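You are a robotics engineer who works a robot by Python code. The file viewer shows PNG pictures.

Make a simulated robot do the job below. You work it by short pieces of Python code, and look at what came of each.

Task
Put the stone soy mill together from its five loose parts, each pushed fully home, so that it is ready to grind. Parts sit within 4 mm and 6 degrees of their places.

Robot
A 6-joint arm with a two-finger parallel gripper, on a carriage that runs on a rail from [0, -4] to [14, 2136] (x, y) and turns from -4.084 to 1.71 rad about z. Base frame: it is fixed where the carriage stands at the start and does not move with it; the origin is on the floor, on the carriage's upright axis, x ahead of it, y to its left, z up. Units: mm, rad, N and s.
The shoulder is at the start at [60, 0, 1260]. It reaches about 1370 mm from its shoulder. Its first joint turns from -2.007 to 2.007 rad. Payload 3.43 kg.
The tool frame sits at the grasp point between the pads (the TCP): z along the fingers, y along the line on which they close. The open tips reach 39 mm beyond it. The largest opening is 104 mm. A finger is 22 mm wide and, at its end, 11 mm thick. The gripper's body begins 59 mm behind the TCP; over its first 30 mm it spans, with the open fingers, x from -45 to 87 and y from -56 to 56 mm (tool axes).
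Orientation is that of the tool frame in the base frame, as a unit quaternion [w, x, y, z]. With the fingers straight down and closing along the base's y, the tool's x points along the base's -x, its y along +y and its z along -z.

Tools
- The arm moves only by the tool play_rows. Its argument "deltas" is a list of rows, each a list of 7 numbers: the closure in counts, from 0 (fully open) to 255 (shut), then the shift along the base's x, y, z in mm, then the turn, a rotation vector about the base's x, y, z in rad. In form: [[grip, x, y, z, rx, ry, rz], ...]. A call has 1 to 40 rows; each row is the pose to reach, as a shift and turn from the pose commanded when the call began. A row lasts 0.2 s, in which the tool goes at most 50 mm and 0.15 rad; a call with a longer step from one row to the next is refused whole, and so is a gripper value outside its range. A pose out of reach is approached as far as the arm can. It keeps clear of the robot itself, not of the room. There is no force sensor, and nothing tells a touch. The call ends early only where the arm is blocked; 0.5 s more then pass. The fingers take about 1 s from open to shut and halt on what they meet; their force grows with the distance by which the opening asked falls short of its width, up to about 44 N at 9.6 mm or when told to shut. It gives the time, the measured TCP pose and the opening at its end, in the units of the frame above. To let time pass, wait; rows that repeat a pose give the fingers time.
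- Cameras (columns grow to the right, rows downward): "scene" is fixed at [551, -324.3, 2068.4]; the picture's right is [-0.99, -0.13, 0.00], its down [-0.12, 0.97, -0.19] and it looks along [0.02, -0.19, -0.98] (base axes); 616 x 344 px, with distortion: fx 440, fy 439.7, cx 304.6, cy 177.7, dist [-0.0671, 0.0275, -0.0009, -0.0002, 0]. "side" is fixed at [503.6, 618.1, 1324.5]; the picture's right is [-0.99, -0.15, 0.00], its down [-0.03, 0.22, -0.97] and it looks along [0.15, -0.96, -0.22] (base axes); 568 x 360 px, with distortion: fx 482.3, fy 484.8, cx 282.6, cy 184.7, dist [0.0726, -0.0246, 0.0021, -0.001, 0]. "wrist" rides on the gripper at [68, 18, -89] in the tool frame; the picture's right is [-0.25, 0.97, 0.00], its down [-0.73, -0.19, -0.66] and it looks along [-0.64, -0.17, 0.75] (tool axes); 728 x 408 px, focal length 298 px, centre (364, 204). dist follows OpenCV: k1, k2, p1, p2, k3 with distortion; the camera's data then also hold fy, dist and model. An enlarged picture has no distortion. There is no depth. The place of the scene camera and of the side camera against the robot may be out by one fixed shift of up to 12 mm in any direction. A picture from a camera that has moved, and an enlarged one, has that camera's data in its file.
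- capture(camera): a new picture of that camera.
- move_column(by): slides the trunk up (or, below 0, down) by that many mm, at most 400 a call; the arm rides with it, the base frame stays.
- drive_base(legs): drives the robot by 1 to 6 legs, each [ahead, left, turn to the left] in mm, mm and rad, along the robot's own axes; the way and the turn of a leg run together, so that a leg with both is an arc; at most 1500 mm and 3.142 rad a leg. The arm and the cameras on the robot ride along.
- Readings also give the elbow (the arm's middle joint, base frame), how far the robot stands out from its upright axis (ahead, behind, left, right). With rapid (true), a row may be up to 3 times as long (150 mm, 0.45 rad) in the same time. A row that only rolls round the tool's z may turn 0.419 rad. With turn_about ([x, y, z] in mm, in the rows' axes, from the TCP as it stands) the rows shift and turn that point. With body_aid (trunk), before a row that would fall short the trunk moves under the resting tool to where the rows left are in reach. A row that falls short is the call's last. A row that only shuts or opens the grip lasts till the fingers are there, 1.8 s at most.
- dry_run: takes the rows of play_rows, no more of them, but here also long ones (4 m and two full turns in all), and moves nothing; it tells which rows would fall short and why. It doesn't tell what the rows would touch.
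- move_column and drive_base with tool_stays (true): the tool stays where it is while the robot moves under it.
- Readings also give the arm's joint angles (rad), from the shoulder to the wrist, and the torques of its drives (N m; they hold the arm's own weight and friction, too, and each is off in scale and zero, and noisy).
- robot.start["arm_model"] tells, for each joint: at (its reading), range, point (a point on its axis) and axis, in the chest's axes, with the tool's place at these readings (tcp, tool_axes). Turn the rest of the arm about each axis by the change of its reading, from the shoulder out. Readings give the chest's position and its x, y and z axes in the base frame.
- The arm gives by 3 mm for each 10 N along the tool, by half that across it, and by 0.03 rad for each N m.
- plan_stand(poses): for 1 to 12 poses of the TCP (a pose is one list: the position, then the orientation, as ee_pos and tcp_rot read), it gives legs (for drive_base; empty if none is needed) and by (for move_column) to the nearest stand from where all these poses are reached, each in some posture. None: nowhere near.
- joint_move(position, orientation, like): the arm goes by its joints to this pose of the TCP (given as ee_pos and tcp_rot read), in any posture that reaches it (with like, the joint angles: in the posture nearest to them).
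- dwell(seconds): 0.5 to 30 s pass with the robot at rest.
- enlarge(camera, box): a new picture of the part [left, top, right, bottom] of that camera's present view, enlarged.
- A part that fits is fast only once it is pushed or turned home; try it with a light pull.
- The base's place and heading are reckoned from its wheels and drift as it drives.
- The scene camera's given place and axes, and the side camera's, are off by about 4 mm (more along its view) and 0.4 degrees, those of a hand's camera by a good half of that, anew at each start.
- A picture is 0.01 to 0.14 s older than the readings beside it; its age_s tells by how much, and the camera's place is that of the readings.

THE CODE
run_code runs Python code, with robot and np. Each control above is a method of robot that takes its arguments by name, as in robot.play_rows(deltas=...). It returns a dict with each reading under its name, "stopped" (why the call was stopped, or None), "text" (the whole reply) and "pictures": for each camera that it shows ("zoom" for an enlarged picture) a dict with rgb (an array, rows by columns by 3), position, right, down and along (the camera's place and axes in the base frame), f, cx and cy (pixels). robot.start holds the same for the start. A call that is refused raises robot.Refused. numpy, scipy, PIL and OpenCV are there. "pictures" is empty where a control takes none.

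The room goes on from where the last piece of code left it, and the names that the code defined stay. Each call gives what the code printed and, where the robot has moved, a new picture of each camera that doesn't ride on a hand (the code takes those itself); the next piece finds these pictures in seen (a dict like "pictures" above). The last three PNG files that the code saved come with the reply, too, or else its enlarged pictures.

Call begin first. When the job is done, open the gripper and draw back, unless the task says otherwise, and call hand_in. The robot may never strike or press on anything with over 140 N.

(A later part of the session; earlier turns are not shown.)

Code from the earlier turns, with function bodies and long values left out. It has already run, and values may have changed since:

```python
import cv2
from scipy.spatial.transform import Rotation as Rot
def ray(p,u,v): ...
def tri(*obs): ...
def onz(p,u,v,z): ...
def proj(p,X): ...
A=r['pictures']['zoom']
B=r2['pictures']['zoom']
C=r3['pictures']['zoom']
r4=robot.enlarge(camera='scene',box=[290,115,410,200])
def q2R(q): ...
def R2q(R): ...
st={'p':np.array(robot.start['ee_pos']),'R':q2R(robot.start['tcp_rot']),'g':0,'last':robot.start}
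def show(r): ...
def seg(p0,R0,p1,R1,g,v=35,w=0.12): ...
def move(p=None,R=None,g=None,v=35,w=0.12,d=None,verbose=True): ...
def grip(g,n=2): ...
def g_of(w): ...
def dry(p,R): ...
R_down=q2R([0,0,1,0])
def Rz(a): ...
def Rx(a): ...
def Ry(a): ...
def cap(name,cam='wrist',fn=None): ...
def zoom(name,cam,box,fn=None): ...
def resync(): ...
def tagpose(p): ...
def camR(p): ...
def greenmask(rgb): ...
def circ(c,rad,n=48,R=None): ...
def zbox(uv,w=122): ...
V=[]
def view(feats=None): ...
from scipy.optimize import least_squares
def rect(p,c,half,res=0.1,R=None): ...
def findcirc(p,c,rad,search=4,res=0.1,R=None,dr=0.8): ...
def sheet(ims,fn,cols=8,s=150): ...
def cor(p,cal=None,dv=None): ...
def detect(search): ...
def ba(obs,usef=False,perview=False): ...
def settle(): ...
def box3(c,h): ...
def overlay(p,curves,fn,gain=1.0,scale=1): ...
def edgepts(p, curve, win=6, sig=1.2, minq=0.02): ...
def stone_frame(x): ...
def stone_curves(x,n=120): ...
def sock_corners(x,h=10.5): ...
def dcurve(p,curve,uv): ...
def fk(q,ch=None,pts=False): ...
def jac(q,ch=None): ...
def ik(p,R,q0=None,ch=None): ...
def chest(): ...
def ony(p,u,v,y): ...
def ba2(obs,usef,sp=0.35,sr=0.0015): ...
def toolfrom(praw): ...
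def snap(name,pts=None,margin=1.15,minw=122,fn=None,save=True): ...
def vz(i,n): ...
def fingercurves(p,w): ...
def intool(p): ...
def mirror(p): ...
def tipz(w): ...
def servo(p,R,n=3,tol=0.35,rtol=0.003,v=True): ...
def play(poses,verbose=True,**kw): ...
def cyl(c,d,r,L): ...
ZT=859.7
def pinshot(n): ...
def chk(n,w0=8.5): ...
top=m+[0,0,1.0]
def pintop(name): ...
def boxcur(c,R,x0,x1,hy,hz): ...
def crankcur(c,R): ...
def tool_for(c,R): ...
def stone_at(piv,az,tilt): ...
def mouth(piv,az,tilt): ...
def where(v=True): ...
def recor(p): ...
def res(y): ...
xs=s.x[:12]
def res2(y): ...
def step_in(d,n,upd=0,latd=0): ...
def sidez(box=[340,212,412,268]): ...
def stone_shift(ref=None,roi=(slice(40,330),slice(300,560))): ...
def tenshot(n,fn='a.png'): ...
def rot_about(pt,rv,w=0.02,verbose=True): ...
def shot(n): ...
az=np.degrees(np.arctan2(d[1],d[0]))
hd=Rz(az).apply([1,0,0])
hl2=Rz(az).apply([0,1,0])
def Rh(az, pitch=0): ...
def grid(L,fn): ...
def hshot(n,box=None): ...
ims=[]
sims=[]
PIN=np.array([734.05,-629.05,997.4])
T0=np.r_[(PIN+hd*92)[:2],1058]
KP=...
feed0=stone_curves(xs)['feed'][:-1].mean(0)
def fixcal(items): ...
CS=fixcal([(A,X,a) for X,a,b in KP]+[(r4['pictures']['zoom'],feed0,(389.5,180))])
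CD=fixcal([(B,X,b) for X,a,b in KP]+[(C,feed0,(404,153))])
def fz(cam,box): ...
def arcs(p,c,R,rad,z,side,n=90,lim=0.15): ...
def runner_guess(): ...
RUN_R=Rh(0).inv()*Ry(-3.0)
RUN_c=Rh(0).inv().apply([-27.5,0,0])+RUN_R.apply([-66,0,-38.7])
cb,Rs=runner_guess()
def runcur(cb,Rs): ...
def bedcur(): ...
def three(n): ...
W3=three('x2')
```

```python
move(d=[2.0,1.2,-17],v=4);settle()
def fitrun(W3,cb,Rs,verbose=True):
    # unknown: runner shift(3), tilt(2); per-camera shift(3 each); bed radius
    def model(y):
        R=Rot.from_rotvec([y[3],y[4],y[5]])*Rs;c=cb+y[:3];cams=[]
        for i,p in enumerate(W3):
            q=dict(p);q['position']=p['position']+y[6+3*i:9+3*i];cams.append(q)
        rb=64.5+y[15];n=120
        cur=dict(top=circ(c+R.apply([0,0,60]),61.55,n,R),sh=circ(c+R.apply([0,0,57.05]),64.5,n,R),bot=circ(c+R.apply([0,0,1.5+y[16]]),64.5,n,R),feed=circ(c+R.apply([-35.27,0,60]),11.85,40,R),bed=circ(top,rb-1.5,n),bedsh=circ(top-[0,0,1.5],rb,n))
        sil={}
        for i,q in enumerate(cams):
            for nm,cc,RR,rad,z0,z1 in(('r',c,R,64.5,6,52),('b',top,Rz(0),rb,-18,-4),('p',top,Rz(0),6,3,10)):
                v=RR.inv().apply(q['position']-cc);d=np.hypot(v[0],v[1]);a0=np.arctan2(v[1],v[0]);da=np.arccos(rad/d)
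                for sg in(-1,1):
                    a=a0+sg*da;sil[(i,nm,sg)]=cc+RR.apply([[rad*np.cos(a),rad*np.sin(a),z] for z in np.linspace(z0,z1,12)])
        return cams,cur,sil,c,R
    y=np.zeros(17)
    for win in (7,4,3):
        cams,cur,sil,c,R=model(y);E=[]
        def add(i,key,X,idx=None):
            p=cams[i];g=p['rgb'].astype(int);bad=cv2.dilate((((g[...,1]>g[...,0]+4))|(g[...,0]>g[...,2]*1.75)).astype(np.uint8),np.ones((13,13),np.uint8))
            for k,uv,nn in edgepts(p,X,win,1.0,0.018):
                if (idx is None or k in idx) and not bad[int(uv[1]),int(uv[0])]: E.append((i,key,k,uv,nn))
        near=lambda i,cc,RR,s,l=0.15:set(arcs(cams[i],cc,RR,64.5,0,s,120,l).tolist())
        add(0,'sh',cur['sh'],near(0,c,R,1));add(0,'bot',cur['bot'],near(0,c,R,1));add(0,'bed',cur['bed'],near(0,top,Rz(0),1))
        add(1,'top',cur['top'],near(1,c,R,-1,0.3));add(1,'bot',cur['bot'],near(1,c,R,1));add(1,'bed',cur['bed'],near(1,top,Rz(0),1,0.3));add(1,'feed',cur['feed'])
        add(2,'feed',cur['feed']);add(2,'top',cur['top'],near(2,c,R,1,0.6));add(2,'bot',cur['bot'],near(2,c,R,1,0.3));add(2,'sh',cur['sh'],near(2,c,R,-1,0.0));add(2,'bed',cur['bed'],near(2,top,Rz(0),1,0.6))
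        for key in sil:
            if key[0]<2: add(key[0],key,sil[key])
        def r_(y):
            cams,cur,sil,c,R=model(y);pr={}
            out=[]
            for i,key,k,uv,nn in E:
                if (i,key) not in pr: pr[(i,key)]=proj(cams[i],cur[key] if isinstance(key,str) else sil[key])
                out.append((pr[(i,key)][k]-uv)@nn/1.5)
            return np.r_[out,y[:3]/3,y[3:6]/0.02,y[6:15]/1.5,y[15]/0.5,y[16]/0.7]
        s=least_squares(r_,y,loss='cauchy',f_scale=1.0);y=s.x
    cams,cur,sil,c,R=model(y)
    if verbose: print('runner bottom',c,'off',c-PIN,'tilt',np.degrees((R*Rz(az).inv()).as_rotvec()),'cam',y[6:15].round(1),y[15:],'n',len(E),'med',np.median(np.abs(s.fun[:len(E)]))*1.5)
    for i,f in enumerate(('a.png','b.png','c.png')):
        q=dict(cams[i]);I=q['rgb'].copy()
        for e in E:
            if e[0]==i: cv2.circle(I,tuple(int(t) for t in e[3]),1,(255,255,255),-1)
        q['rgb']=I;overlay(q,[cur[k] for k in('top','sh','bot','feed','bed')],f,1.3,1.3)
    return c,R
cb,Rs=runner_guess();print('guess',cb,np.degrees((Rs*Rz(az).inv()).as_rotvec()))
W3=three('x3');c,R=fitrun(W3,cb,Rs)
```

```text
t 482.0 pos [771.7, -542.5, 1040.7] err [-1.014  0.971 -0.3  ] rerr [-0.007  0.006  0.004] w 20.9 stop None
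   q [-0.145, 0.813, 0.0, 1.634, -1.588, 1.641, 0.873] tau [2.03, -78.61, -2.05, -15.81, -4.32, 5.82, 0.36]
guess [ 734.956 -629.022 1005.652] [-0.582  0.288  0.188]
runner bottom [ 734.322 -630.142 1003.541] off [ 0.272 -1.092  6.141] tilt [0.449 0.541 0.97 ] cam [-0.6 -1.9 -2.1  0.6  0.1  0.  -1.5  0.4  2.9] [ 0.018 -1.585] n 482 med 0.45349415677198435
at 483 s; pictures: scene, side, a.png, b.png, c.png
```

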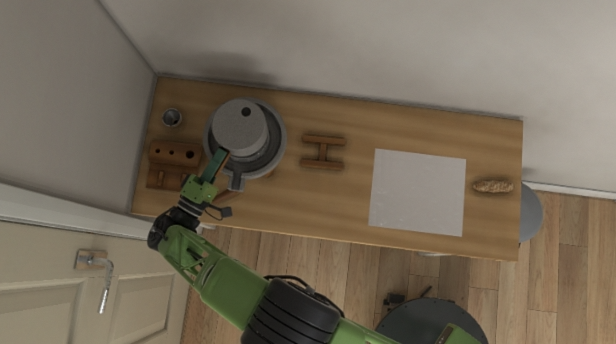

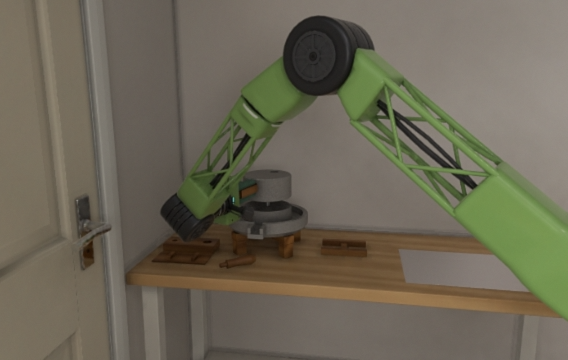

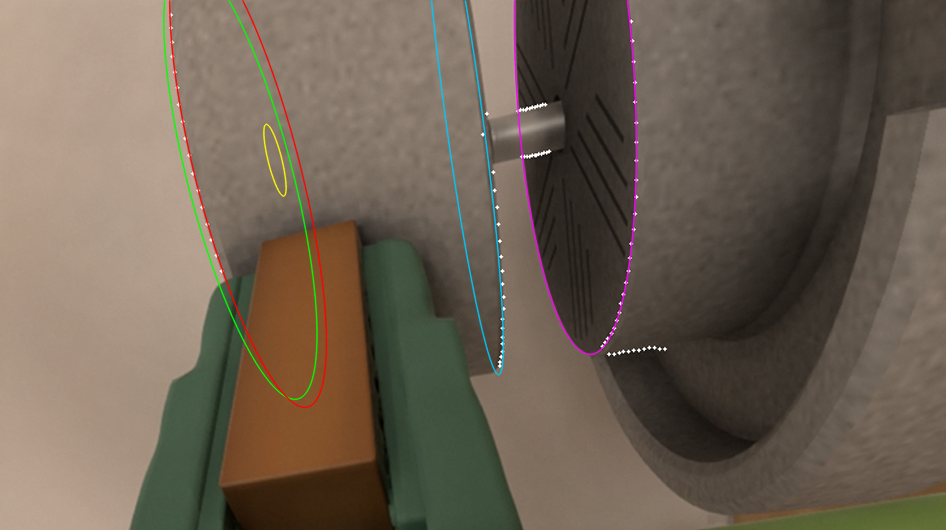

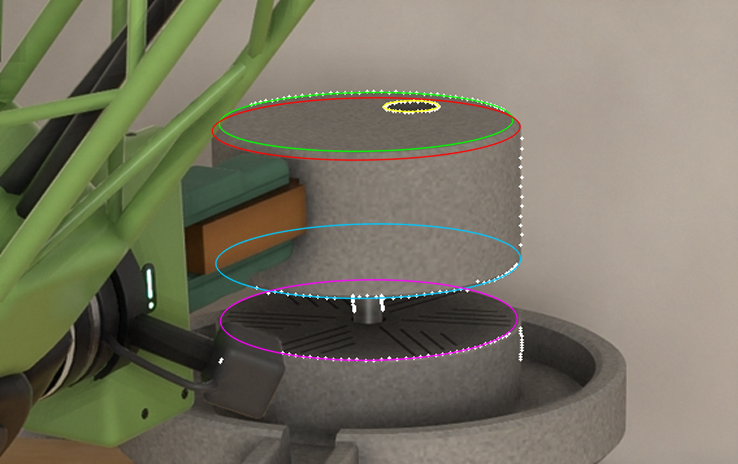

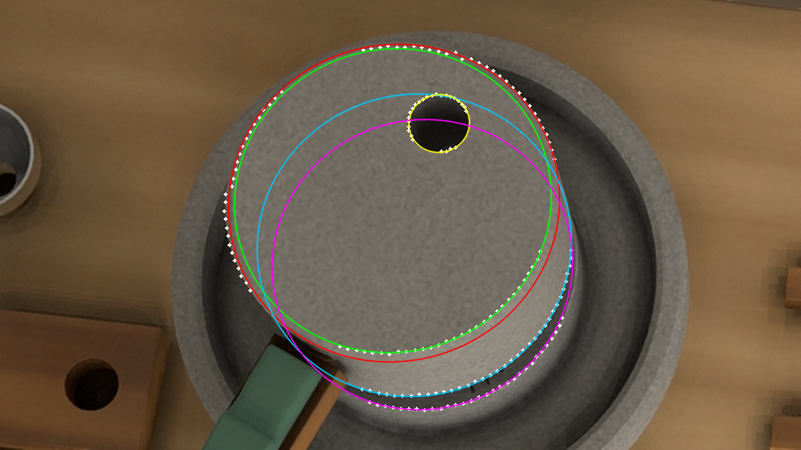

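```python
move(p=st['p']+[-0.2,0.7,0],R=Rot.from_rotvec(-hd*0.008)*st['R'],verbose=False)
for dz in (4,3,3,3):
    r=move(d=[0,0,-dz],v=1.5)
    if r['joint torques'][5]<4.0: print('touch');break
settle()
cb,Rs=runner_guess();print('guess',cb)
W3=three('x4');c,R=fitrun(W3,cb+[-0.6,-1.1,-2],Rs)
```

```text
t 484.6 pos [774.2, -542.5, 1035.5] err [ 1.686  0.271 -1.5  ] rerr [-0.001 -0.002 -0.005] w 20.9 stop None
   q [-0.147, 0.819, 0.0, 1.628, -1.576, 1.642, 0.885] tau [1.93, -80.77, -0.84, -14.96, -4.12, 6.11, 0.48]
t 485.3 pos [772.5, -540.9, 1031.3] err [-0.014  1.871 -2.7  ] rerr [-0.001 -0.002 -0.005] w 20.9 stop None
   q [-0.147, 0.82, 0.0, 1.63, -1.576, 1.642, 0.89] tau [2.37, -78.58, -2.0, -15.9, -4.37, 5.88, 0.33]
t 486.0 pos [771.8, -542.6, 1031.0] err [-0.714  0.171  0.   ] rerr [-0.001 -0.002 -0.005] w 20.9 stop None
   q [-0.147, 0.824, 0.0, 1.632, -1.576, 1.641, 0.894] tau [2.48, -80.18, -1.54, -15.72, -4.26, 5.93, 0.45]
t 486.8 pos [773.1, -542.0, 1026.8] err [ 0.586  0.771 -1.2  ] rerr [-0.001 -0.002 -0.005] w 20.9 stop None
   q [-0.145, 0.827, 0.0, 1.63, -1.576, 1.642, 0.897] tau [2.81, -78.06, -1.59, -15.69, -4.37, 5.75, 0.36]
guess [ 735.838 -629.158  990.432]
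runner bottom [ 734.262 -626.994  989.108] off [ 0.212  2.056 -8.292] tilt [ 0.108 -0.173 -0.327] cam [-0.4  2.6 -0.2  0.3 -0.2 -0.4 -1.7  1.3 -4.1] [ 0.475 -0.712] n 471 med 0.37599418523828587
at 487 s; pictures: scene, side, a.png, b.png, c.png
```

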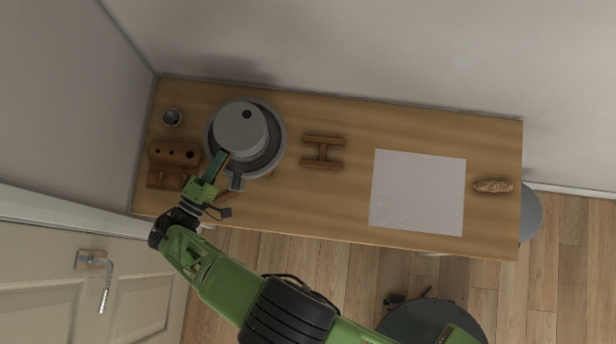

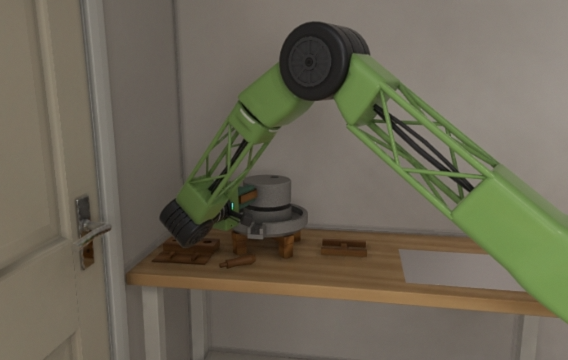

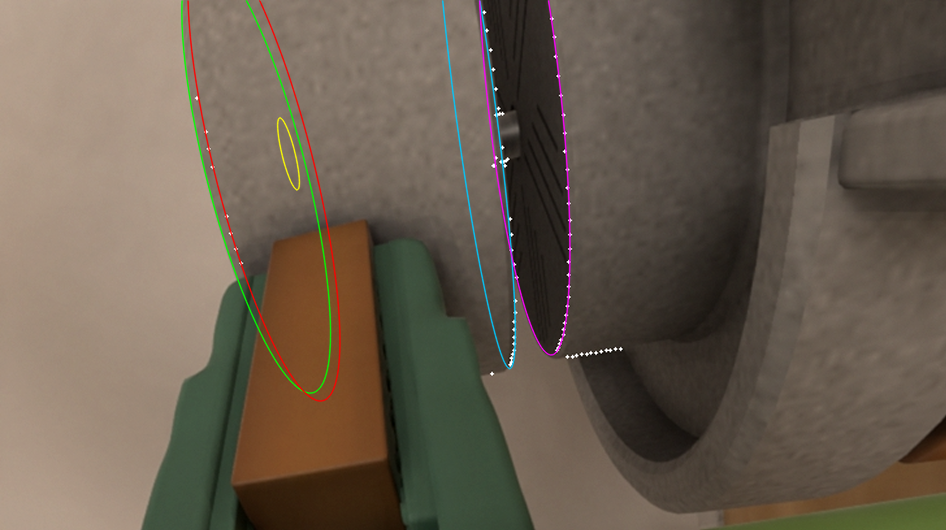

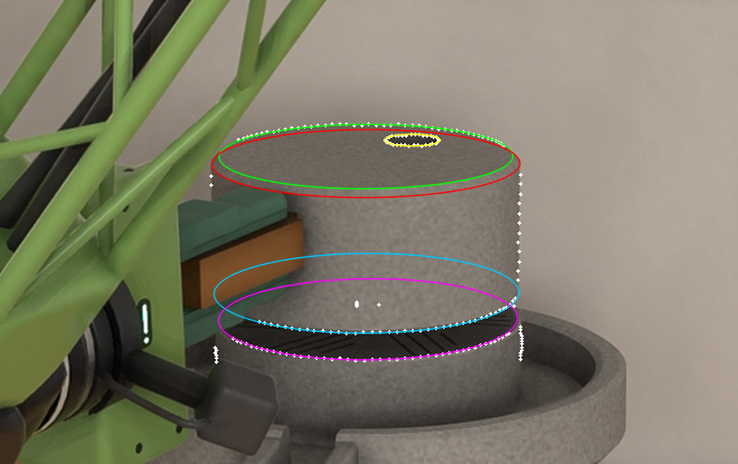

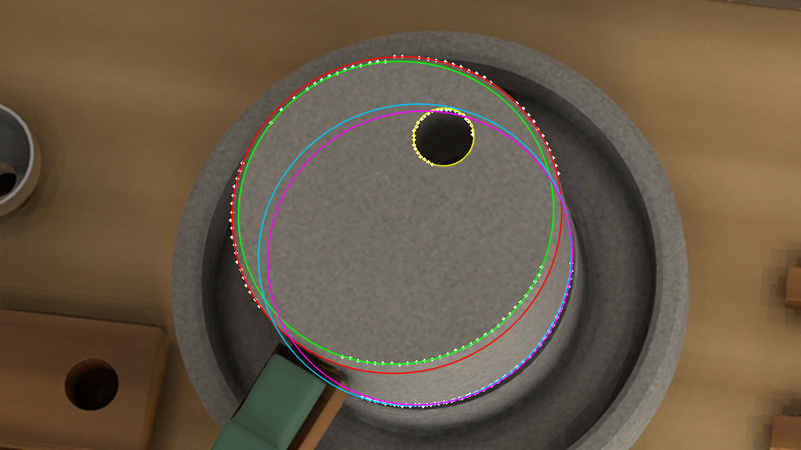

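```python
for dz in (4,3,3,2,2,2):
    r=move(d=[0,0,-dz],v=1.5)
settle()
cb,Rs=runner_guess();print('guess',cb)
zoom('sd','side',[235,160,305,230],'b.png');snap('x5',st['p']+st['R'].apply(box3([-5,25,55],[40,45,45])),fn='a.png');
```

```text
t 488.3 pos [771.2, -542.2, 1023.4] err [-1.314  0.571 -0.6  ] rerr [-0.001 -0.002 -0.005] w 20.9 stop None
   q [-0.147, 0.831, 0.0, 1.634, -1.574, 1.642, 0.902] tau [2.55, -79.87, -1.61, -15.86, -4.16, 6.02, 0.23]
t 489.2 pos [772.5, -542.3, 1019.5] err [-0.014  0.471 -1.5  ] rerr [-0.001 -0.002 -0.005] w 20.9 stop None
   q [-0.147, 0.834, 0.0, 1.635, -1.574, 1.642, 0.909] tau [2.3, -78.96, -1.31, -15.58, -4.24, 5.89, 0.36]
t 489.9 pos [771.1, -541.8, 1015.8] err [-1.414  0.971 -2.2  ] rerr [-0.001 -0.002 -0.005] w 20.9 stop None
   q [-0.145, 0.838, 0.0, 1.635, -1.574, 1.641, 0.911] tau [3.11, -79.78, -2.56, -16.16, -4.07, 6.15, 0.23]
t 490.6 pos [771.8, -541.2, 1015.2] err [-0.714  1.571 -0.8  ] rerr [-0.001 -0.002 -0.005] w 20.9 stop None
   q [-0.147, 0.84, 0.0, 1.637, -1.574, 1.642, 0.915] tau [3.02, -79.68, -1.52, -15.42, -3.92, 5.98, 0.43]
t 491.2 pos [773.2, -542.6, 1014.1] err [0.686 0.171 0.1  ] rerr [-0.006  0.003 -0.003] w 20.9 stop None
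   q [-0.147, 0.841, 0.0, 1.637, -1.578, 1.644, 0.915] tau [3.85, -73.45, -1.86, -12.86, -2.67, 4.91, 0.41]
t 491.7 pos [773.2, -542.4, 1013.7] err [0.686 0.371 1.7  ] rerr [-0.012  0.003 -0.002] w 20.9 stop None
   q [-0.147, 0.843, 0.0, 1.639, -1.583, 1.651, 0.918] tau [4.81, -66.74, -1.08, -9.08, -1.12, 3.6, 0.43]
guess [ 734.033 -626.567  978.099]
at 492 s; pictures: scene, side, b.png, a.png
```

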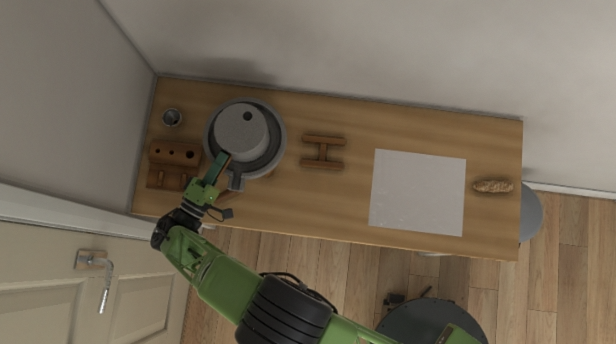

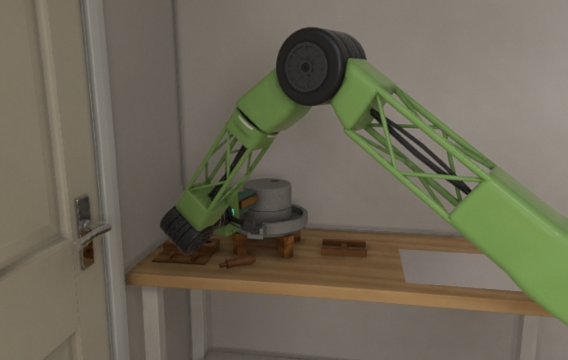

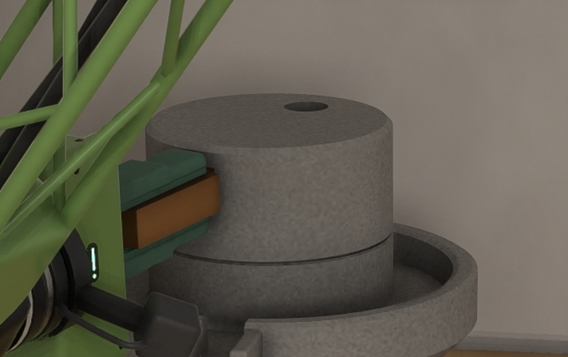

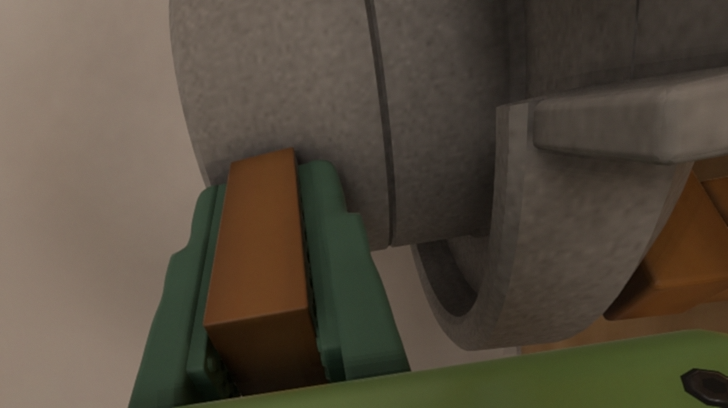

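```python
rot_about(st['p'].copy(),-hl2*0.04,0.008);rot_about(st['p'].copy(),-hl2*0.03,0.008)
grip(g_of(17),2);grip(g_of(24),2);grip(g_of(33),3);settle();where()
```

```text
t 493.6 pos [773.0, -542.9, 1014.2] err [ 0.486 -0.129  2.2  ] rerr [-0.028  0.012 -0.002] w 20.3 stop None
   q [-0.145, 0.838, 0.0, 1.637, -1.571, 1.632, 0.911] tau [3.23, -62.83, -1.52, -9.15, -0.74, 2.76, 0.47]
t 494.7 pos [773.1, -542.8, 1014.4] err [ 0.586 -0.029  2.4  ] rerr [-0.044  0.021 -0.001] w 20.3 stop None
   q [-0.147, 0.836, 0.0, 1.635, -1.564, 1.623, 0.908] tau [2.09, -62.03, -1.36, -8.19, -0.35, 1.44, 0.5]
t 495.2 pos [773.1, -542.8, 1014.3] err [ 0.586 -0.029  2.3  ] rerr [-0.045  0.017 -0.   ] w 19.9 stop None
   q [-0.147, 0.836, 0.0, 1.635, -1.564, 1.623, 0.909] tau [1.87, -61.55, -0.93, -8.47, -0.15, 1.3, 0.47]
t 496.6 pos [771.5, -542.0, 1014.1] err [-1.014  0.771  2.1  ] rerr [-0.    -0.002 -0.001] w 24.5 stop None
   q [-0.147, 0.827, 0.0, 1.632, -1.532, 1.587, 0.897] tau [1.91, -58.56, -1.22, -8.5, 0.34, -0.06, 0.46]
t 497.5 pos [772.2, -542.3, 1011.5] err [-0.314  0.471 -0.5  ] rerr [ 0.     0.001 -0.001] w 33.1 stop None
   q [-0.147, 0.829, 0.0, 1.632, -1.532, 1.587, 0.901] tau [1.21, -63.53, -1.71, -10.07, -0.17, 1.32, 0.42]
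cam-tool [ 772.848 -540.672 1011.506] ee [772.2, -542.3, 1011.5] cmd [ 772.514 -542.771 1012.   ] rerr(mrad) [-2.345 -1.224 -1.499]
at 498 s; pictures: scene, side
```

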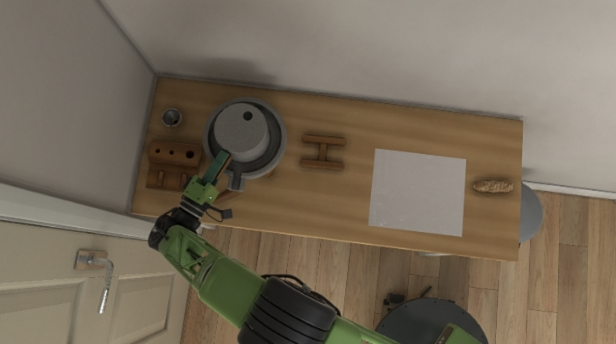

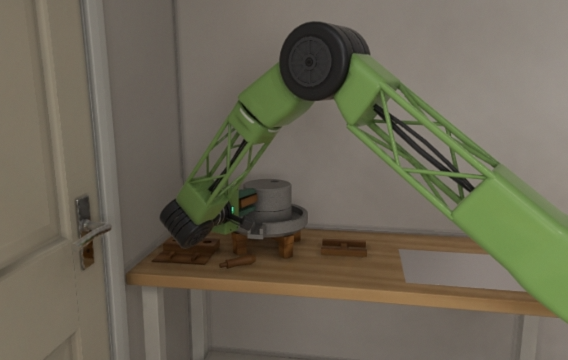

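```python
move(p=st['p']+[0,0,3],R=Rh(az),v=3,verbose=False)
move(d=hd*85,v=12);grip(255,2);settle();where()
zoom('sa','scene',[205,135,250,175],'a.png');zoom('sd','side',[232,172,292,222],'b.png')
snap('y0',box3(PIN+hd*95+[0,0,18],[25,42,15]),fn='c.png');
```

```text
t 500.9 pos [805.7, -464.5, 1013.9] err [-0.688  0.313 -1.1  ] rerr [-0.003 -0.001 -0.002] w 33.1 stop None
   q [-0.243, 0.838, 0.0, 1.613, -1.468, 1.66, 0.885] tau [2.63, -63.08, -0.49, -9.45, -0.31, 1.39, 0.41]
t 501.9 pos [805.7, -464.6, 1013.9] err [-0.688  0.213 -1.1  ] rerr [-0.003 -0.001 -0.002] w 0.0 stop None
   q [-0.243, 0.838, 0.0, 1.613, -1.468, 1.66, 0.885] tau [2.99, -63.73, -1.45, -9.06, -0.24, 1.4, 0.3]
cam-tool [ 805.974 -464.392 1014.668] ee [805.7, -464.6, 1013.9] cmd [ 806.388 -464.813 1015.   ] rerr(mrad) [-3.589 -1.501 -1.906]
at 502 s; pictures: scene, side, a.png, b.png, c.png
```

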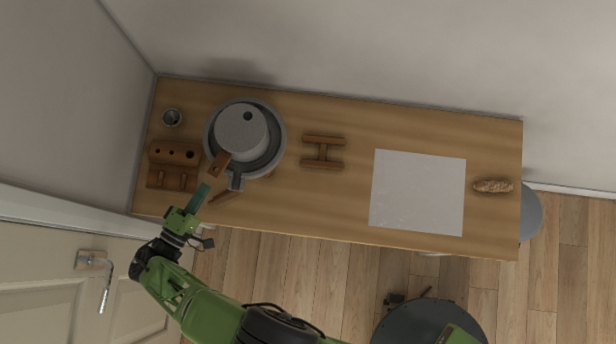

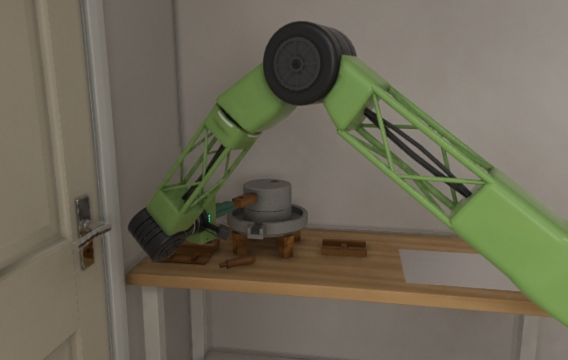

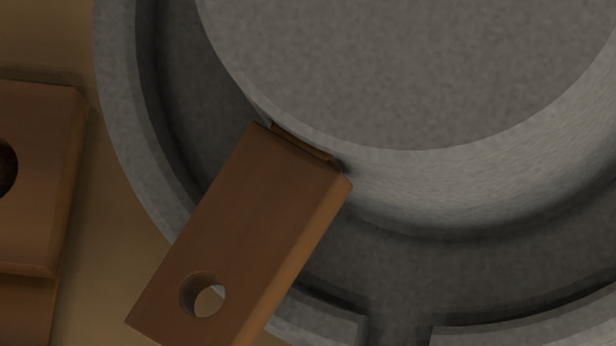

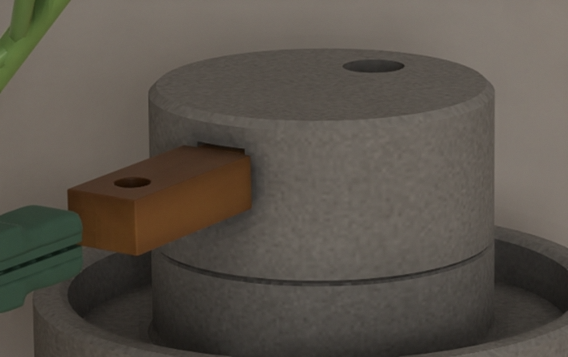

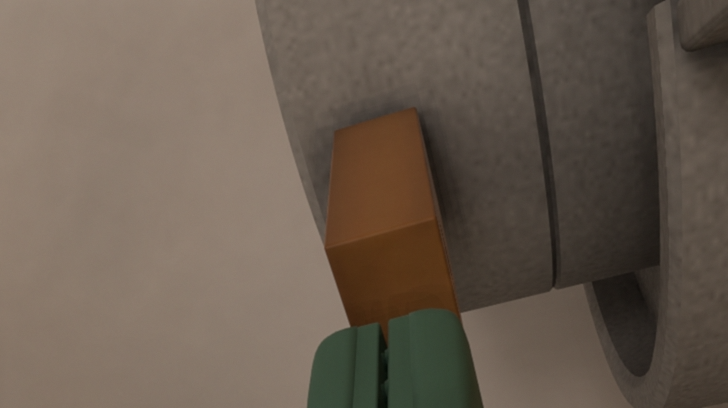

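```python
def rad(p): return float((np.array(p)-PIN)@hd)
refm=sidez([220,195,320,260])
move(d=-hd*16,v=6,verbose=False)
for d in (3,2,2,2,2,2,2,2):
    move(d=-hd*d,v=1.5,verbose=False);r=settle();tp,_=where(False)
    print('cmd tip r %.1f  ee %.1f cam %.1f'%(rad(st['p'])-21.6,rad(r['ee_pos'])-21.6,rad(tp)-21.6),'tau',r['joint torques'])
zoom('sb','scene',[205,135,250,175],'a.png');zoom('sd','side',[232,172,292,222],'b.png');
```

```text
cmd tip r 138.9  ee 140.7 cam 139.4 tau [2.62, -62.58, -1.67, -9.42, -0.33, 1.35, 0.26]
cmd tip r 136.9  ee 136.8 cam 139.3 tau [2.17, -62.56, -1.99, -9.74, -0.35, 1.34, 0.29]
cmd tip r 134.9  ee 134.6 cam 135.0 tau [2.43, -63.51, -1.83, -9.7, -0.27, 1.38, 0.26]
cmd tip r 132.9  ee 132.8 cam 133.4 tau [3.0, -63.1, -2.0, -8.92, -0.16, 1.08, 0.29]
cmd tip r 130.9  ee 132.6 cam 133.3 tau [5.07, -62.33, -0.99, -9.52, -0.23, 1.3, 0.5]
cmd tip r 128.9  ee 132.5 cam 132.4 tau [8.95, -62.04, -1.13, -8.97, -0.14, 0.94, 0.42]
cmd tip r 126.9  ee 130.7 cam 130.7 tau [9.76, -63.53, -0.87, -9.42, -0.3, 1.05, 0.3]
cmd tip r 124.9  ee 129.3 cam 130.7 tau [12.26, -62.46, -1.88, -8.86, -0.08, 1.23, 0.39]
at 513 s; pictures: scene, side, a.png, b.png
```

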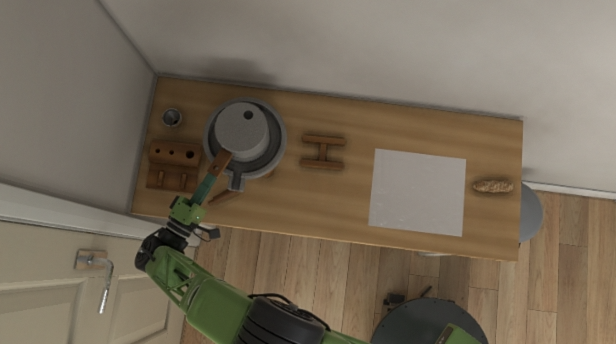

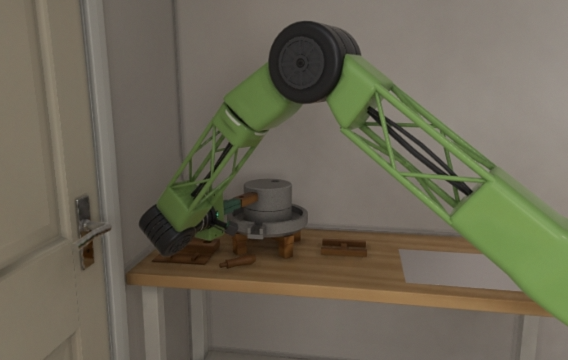

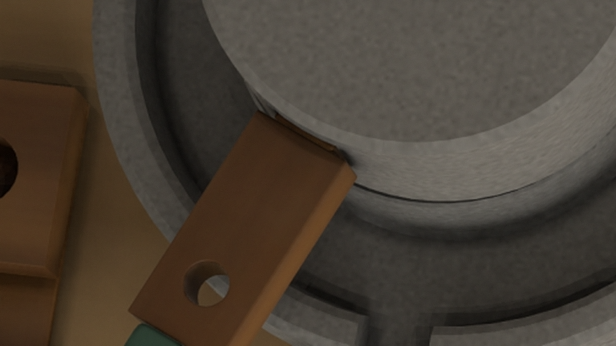

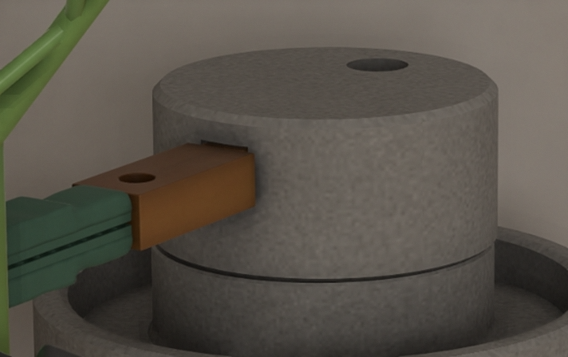

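```python
sims=[]
for d in (2,2,2,2):
    move(d=-hd*d,v=1.5,verbose=False);r=settle();tp,_=where(False)
    print('cmd tip r %.1f  ee %.1f cam %.1f'%(rad(st['p'])-21.6,rad(r['ee_pos'])-21.6,rad(tp)-21.6),'tau',r['joint torques'])
    sims.append(robot.enlarge(camera='scene',box=[205,135,250,175])['pictures']['zoom']['rgb'])
    if rad(r['ee_pos'])-21.6<126: break
grid(sims,'a.png');zoom('sd','side',[232,172,292,222],'b.png');
```

```text
cmd tip r 122.9  ee 129.6 cam 131.3 tau [15.17, -62.2, -0.57, -8.06, -0.08, 1.27, 0.29]
cmd tip r 120.9  ee 130.4 cam 129.3 tau [18.45, -63.0, -1.22, -9.18, -0.34, 1.03, 0.35]
cmd tip r 118.9  ee 130.2 cam 129.2 tau [20.9, -63.17, -1.4, -8.94, -0.29, 1.15, 0.26]
cmd tip r 116.9  ee 126.5 cam 127.5 tau [21.21, -62.98, -1.28, -8.5, -0.23, 1.13, 0.31]
at 518 s; pictures: scene, side, a.png, b.png
```

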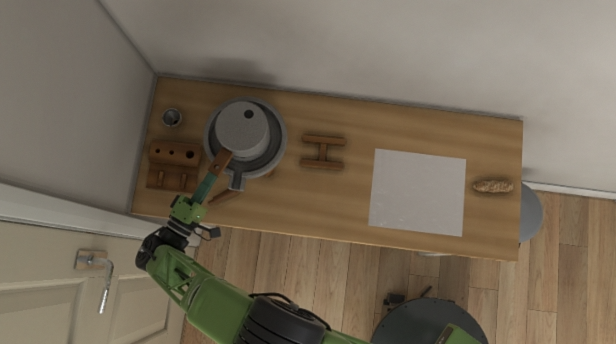

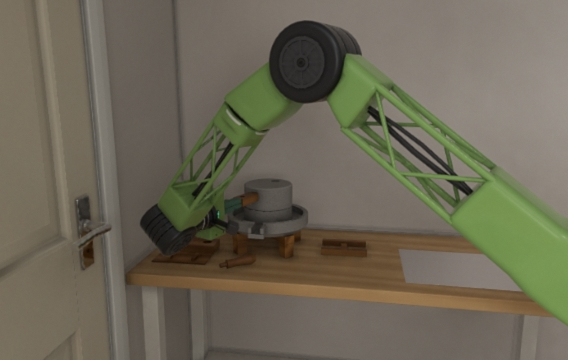

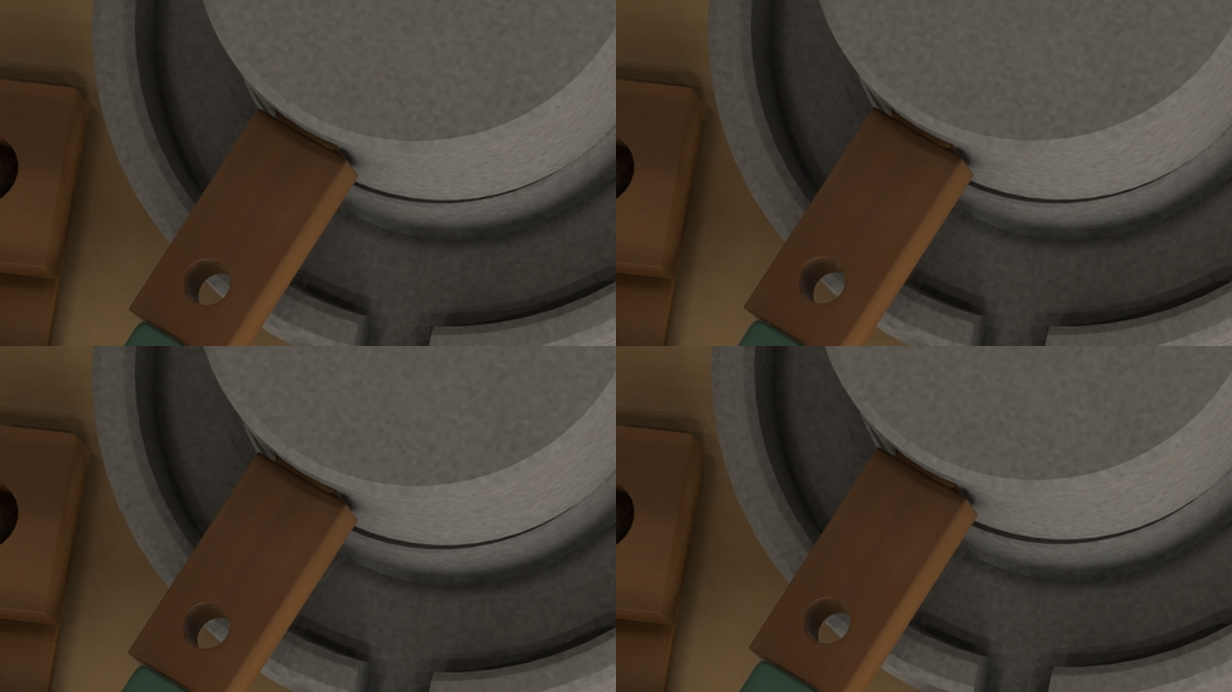

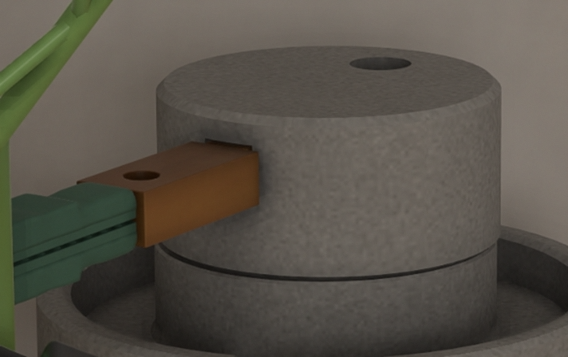

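```python
move(d=hd*8,v=2,verbose=False);move(d=hd*35,v=10,verbose=False)
move(d=[0,0,130],v=25,g=0,verbose=False)
Rv=Rz(az-180)*R_down
pv=np.r_[(PIN+hd*40)[:2],1150];dry(pv,Rv)
move(pv,Rv,v=25,w=0.1);settle()
mpts=np.r_[circ(PIN+[0,0,40],66),[PIN+hd*136+[0,0,28]]]
snap('z1',mpts,fn='a.png')
move(np.r_[(PIN+hd*10)[:2],1120],Rv,verbose=False);settle();snap('z2',box3(PIN+hd*66+[0,0,30],[20,20,5]),fn='b.png')
zoom('sd','side',[232,172,302,228],'c.png');
```

```text
every row is in reach
t 527.8 pos [749.9, -591.1, 1149.0] err [-0.091  1.264 -1.   ] rerr [-0.002 -0.001  0.001] w 103.8 stop None
   q [0.159, 0.623, 0.0, 1.223, 0.0, 1.293, 1.302] tau [2.07, -57.65, -1.1, -14.5, 0.65, 0.42, 0.45]
at 530 s; pictures: scene, side, a.png, b.png, c.png
```

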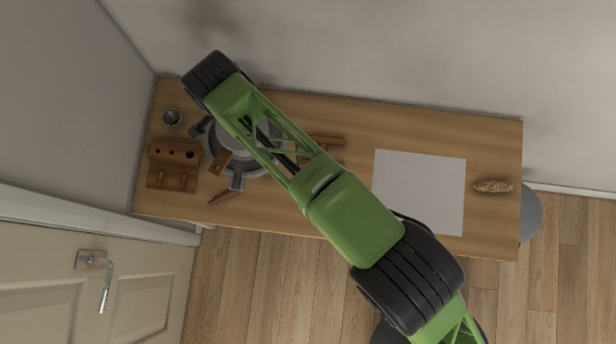

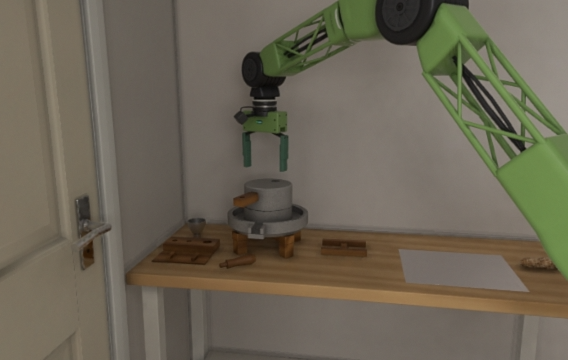

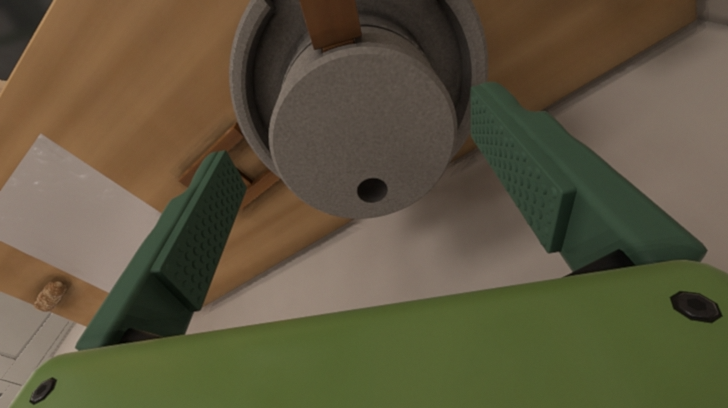

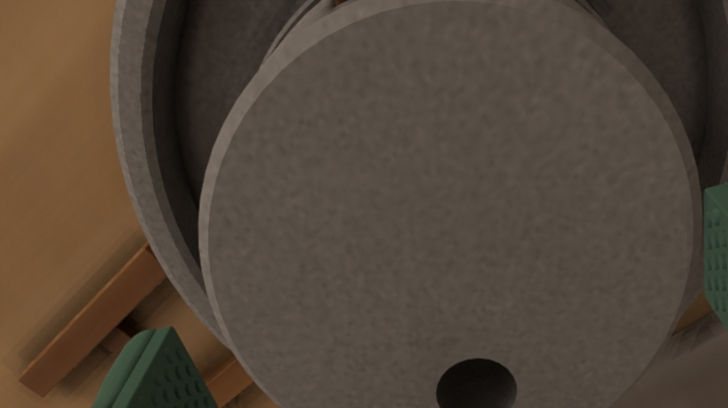

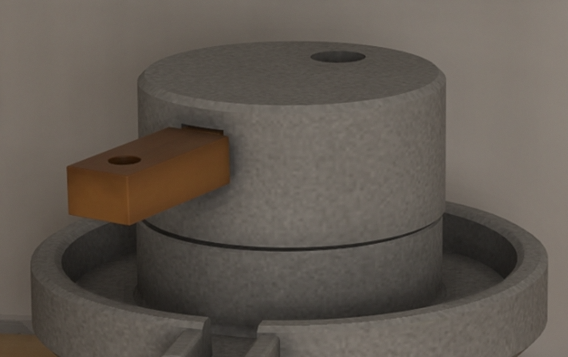

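```python
FH0=np.r_[(PIN-hd*38)[:2],1038.5];CH0=np.r_[(PIN+hd*113)[:2],1026]
of=[];oc=[];ims=[]
for p_,R_ in ((np.r_[(PIN+hd*10)[:2],1120],Rv),(np.r_[FH0[:2],1110],Rz(-20)*R_down),(np.r_[FH0[:2]+[10,20],1110],Rz(-70)*R_down),(np.r_[FH0[:2]+[10,10],1110],Rz(-150)*R_down)):
    move(p_,R_,verbose=False);settle();z=snap('tmp',circ(FH0,16),save=False)
    c,r_,s_,D=findcirc(z,FH0,11.85,search=5,dr=0.6);of.append((z,*proj(z,c)[0]));ims.append(D);print(c,r_)
FH,e=tri(*of);print('feed',FH,e)
for p_,R_ in ((np.r_[CH0[:2],1100],Rz(-150)*R_down),(np.r_[CH0[:2],1100],Rz(-90)*R_down),(np.r_[CH0[:2],1100],Rz(-20)*R_down),(np.r_[CH0[:2],1100],Rz(50)*R_down)):
    move(p_,R_,verbose=False);settle();z=snap('tmp',circ(CH0,12),save=False)
    c,r_,s_,D=findcirc(z,CH0,6.6,search=5,dr=0.6);oc.append((z,*proj(z,c)[0]));ims.append(D);print(c,r_)
CH,e=tri(*oc);print('crank hole',CH,e);d=CH-FH;print(np.linalg.norm(d[:2]),np.degrees(np.arctan2(d[1],d[0])))
sheet(ims,'a.png',4,260)
FU=np.array([952,-671,912.]);ims=[]
for i,v in enumerate(V):
    if 'funnel' in v['z']:
        z=vz(i,'funnel');c,r_,s_,D=findcirc(z,FU,26,search=4,dr=1.5);print(i,c,r_);ims.append((z,*proj(z,c)[0]))
FU,e=tri(*ims);print('funnel',FU,e)
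zoom('sd','side',[175,208,220,248],'b.png');
overlay(vz(0,'funnel'),[circ(FU,26),circ(FU-[0,0,10],26),circ(np.r_[FU[:2],ZT],11.2),circ(np.r_[FU[:2],ZT+15],11.2)],'c.png',1.5)
```

```text
[ 717.266 -665.182 1038.5  ] 11.770000000000001
[ 717.946 -664.422 1038.5  ] 11.81
[ 718.386 -664.982 1038.5  ] 11.770000000000001
[ 718.146 -665.862 1038.5  ] 11.770000000000001
feed [ 717.995 -665.047 1038.63 ] [0.64, 0.65, 0.42, 0.81]
[ 779.443 -526.571 1026.   ] 6.5200000000000005
[ 779.043 -526.091 1026.   ] 6.440000000000001
[ 777.523 -525.291 1026.   ] 6.36
[ 776.963 -525.771 1026.   ] 6.5200000000000005
crank hole [ 778.351 -526.178 1024.07 ] [0.74, 0.84, 0.43, 1.15]
151.41831937553968 66.50889717146137
0 [ 951.24 -672.04  912.  ] 24.3
2 [ 951.16 -672.    912.  ] 25.900000000000002
4 [ 951.2  -672.08  912.  ] 24.3
7 [ 951.36 -672.12  912.  ] 24.3
11 [ 951.12 -672.08  912.  ] 25.900000000000002
funnel [ 951.185 -672.066  912.01 ] [0.08, 0.04, 0.01, 0.11, 0.09]
at 553 s; pictures: scene, side, a.png, b.png, c.png
```

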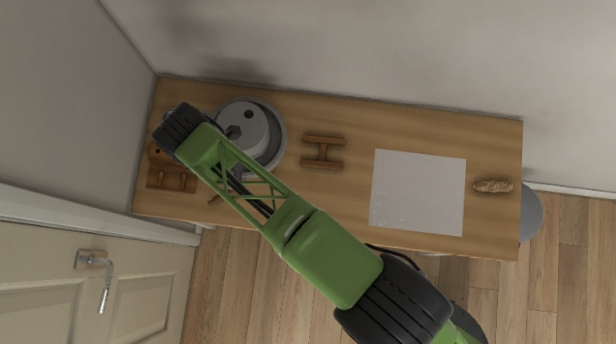

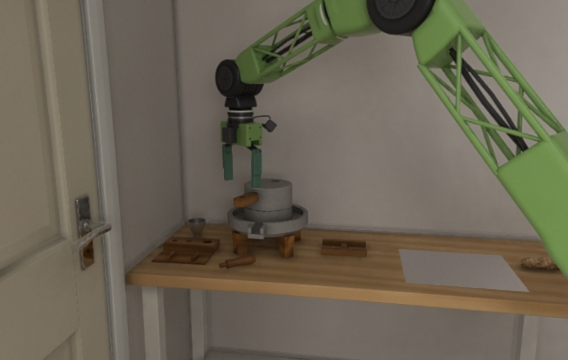

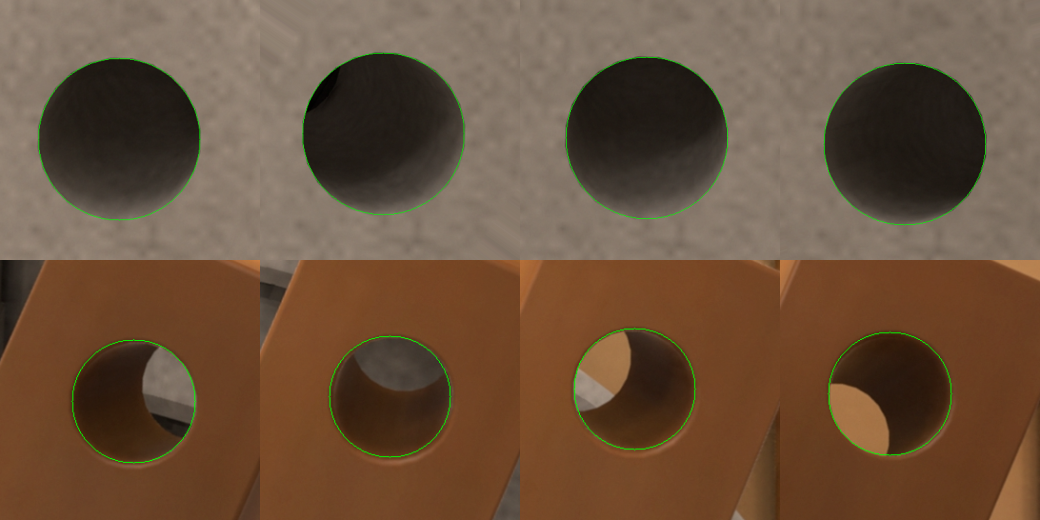

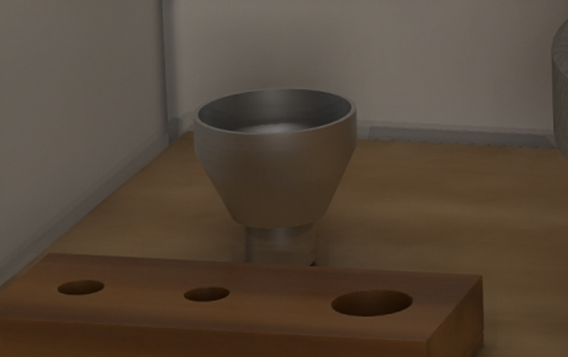

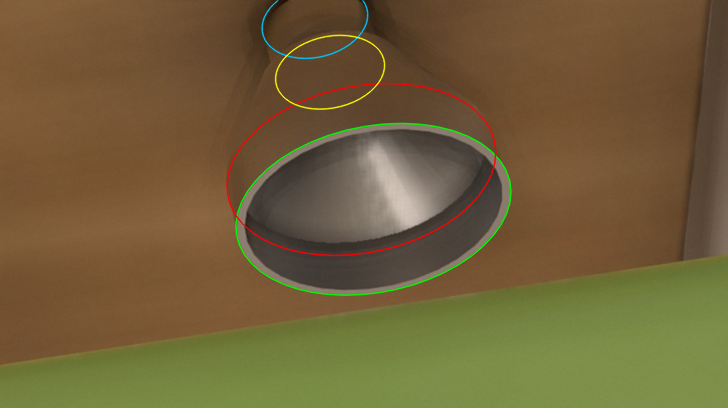

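```python
move([830,-560,1130],R_down,verbose=False)
r=robot.move_column(by=280,tool_stays=True);st['last']=r;print(r['ee_pos'],r['stopped'],r['joint angles']);resync()
move([FU[0],FU[1],1120],R_down,g=g_of(68),verbose=False)
move([FU[0],FU[1],975],R_down,v=25);settle();where()
z=snap('fu0',circ(FU,32),save=False);c,r_,s_,D=findcirc(z,FU,25.9,search=4,dr=0.4);print(c,r_)
overlay(z,[circ(FU,25.9),circ(np.r_[FU[:2],ZT],11.2)],'a.png',1.4)
```

```text
[828.8, -559.5, 1129.9] None [0.079, 0.866, 0.0, 1.393, -0.003, 0.885, -0.597]
t 564.1 pos [951.2, -672.1, 975.7] err [ 0.015 -0.034  0.7  ] rerr [-0.002  0.002  0.002] w 68.0 stop None
   q [0.101, 1.264, 0.0, 0.764, -0.003, 1.114, -0.62] tau [1.66, -79.49, -1.73, -12.55, 0.57, 0.18, 0.25]
cam-tool [ 951.235 -671.478  974.093] ee [951.4, -672.6, 975.5] cmd [ 951.185 -672.066  975.   ] rerr(mrad) [-1.289  1.216  1.062]
[ 951.145 -671.386  912.01 ] 25.660000000000004
at 565 s; pictures: scene, side, a.png
```

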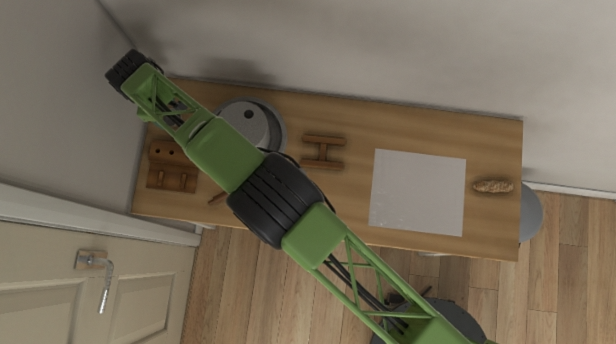

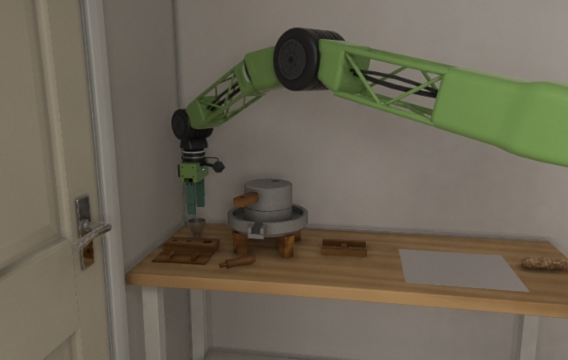

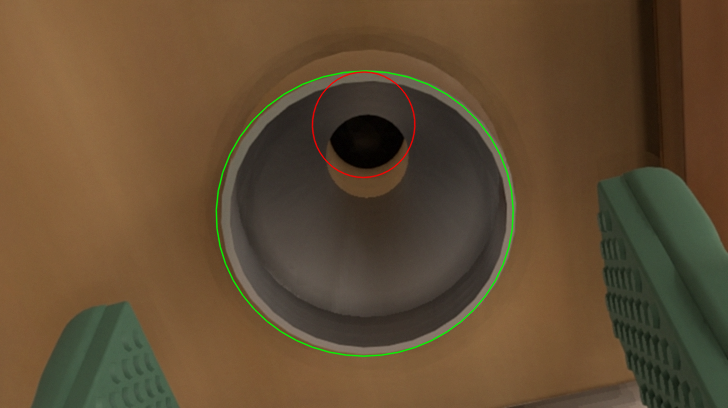

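```python
move([FU[0],FU[1],917],R_down,v=10);settle();tp,tR=where()
grip(g_of(55),2);grip(g_of(46.5),3);settle()
move(d=[0,0,15],v=5);settle()
def funfit(n,fn):
    z=snap(n,st['p']+st['R'].apply(box3([0,0,20],[30,30,20])),save=False);T_=intool(z)
    c,r_,s_,D=findcirc(T_,np.array([0,0,5.]),25.85,search=4,dr=0.9,R=Rx(180));print('rim in tool',c,r_)
    overlay(T_,[circ(c,r_),circ(c+[0,0,12],25.9),circ(c+[0,0,52.3],11.2)],fn,1.4);return c,r_
funfit('fu1','a.png');st['last']=robot.dwell(seconds=3);funfit('fu2','b.png');print(st['last']['width'])
zoom('sd','side',[170,195,225,245],'c.png');
```

```text
t 566.4 pos [952.8, -671.4, 917.0] err [1.615 0.666 0.   ] rerr [-0.002  0.002  0.002] w 68.0 stop None
   q [0.099, 1.323, 0.0, 0.75, -0.003, 1.07, -0.62] tau [3.03, -81.3, -1.77, -12.4, 0.6, 0.19, 0.23]
cam-tool [ 953.477 -670.769  917.304] ee [952.7, -671.5, 917.4] cmd [ 951.185 -672.066  917.   ] rerr(mrad) [-0.043  0.734  1.025]
t 567.7 pos [952.7, -671.5, 917.3] err [1.515 0.566 0.3  ] rerr [-0.002  0.002  0.002] w 54.6 stop None
   q [0.099, 1.321, 0.0, 0.75, -0.003, 1.07, -0.62] tau [2.06, -80.82, -1.3, -12.96, 0.7, 0.2, 0.44]
t 568.7 pos [952.6, -671.5, 917.3] err [1.415 0.566 0.3  ] rerr [-0.002  0.002  0.002] w 50.1 stop None
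   q [0.099, 1.321, 0.0, 0.75, -0.003, 1.07, -0.62] tau [1.85, -80.52, -1.85, -12.32, 0.68, 0.26, 0.36]
t 570.6 pos [952.2, -670.7, 931.9] err [ 1.015  1.366 -0.1  ] rerr [-0.002  0.002  0.002] w 50.1 stop None
   q [0.099, 1.307, 0.0, 0.756, -0.003, 1.079, -0.62] tau [2.42, -79.34, -1.67, -13.14, 0.65, 0.32, 0.41]
rim in tool [0.28 0.32 5.  ] 24.990000000000006
rim in tool [0.28 0.36 5.  ] 24.990000000000006
50.1
at 574 s; pictures: scene, side, a.png, b.png, c.png
```

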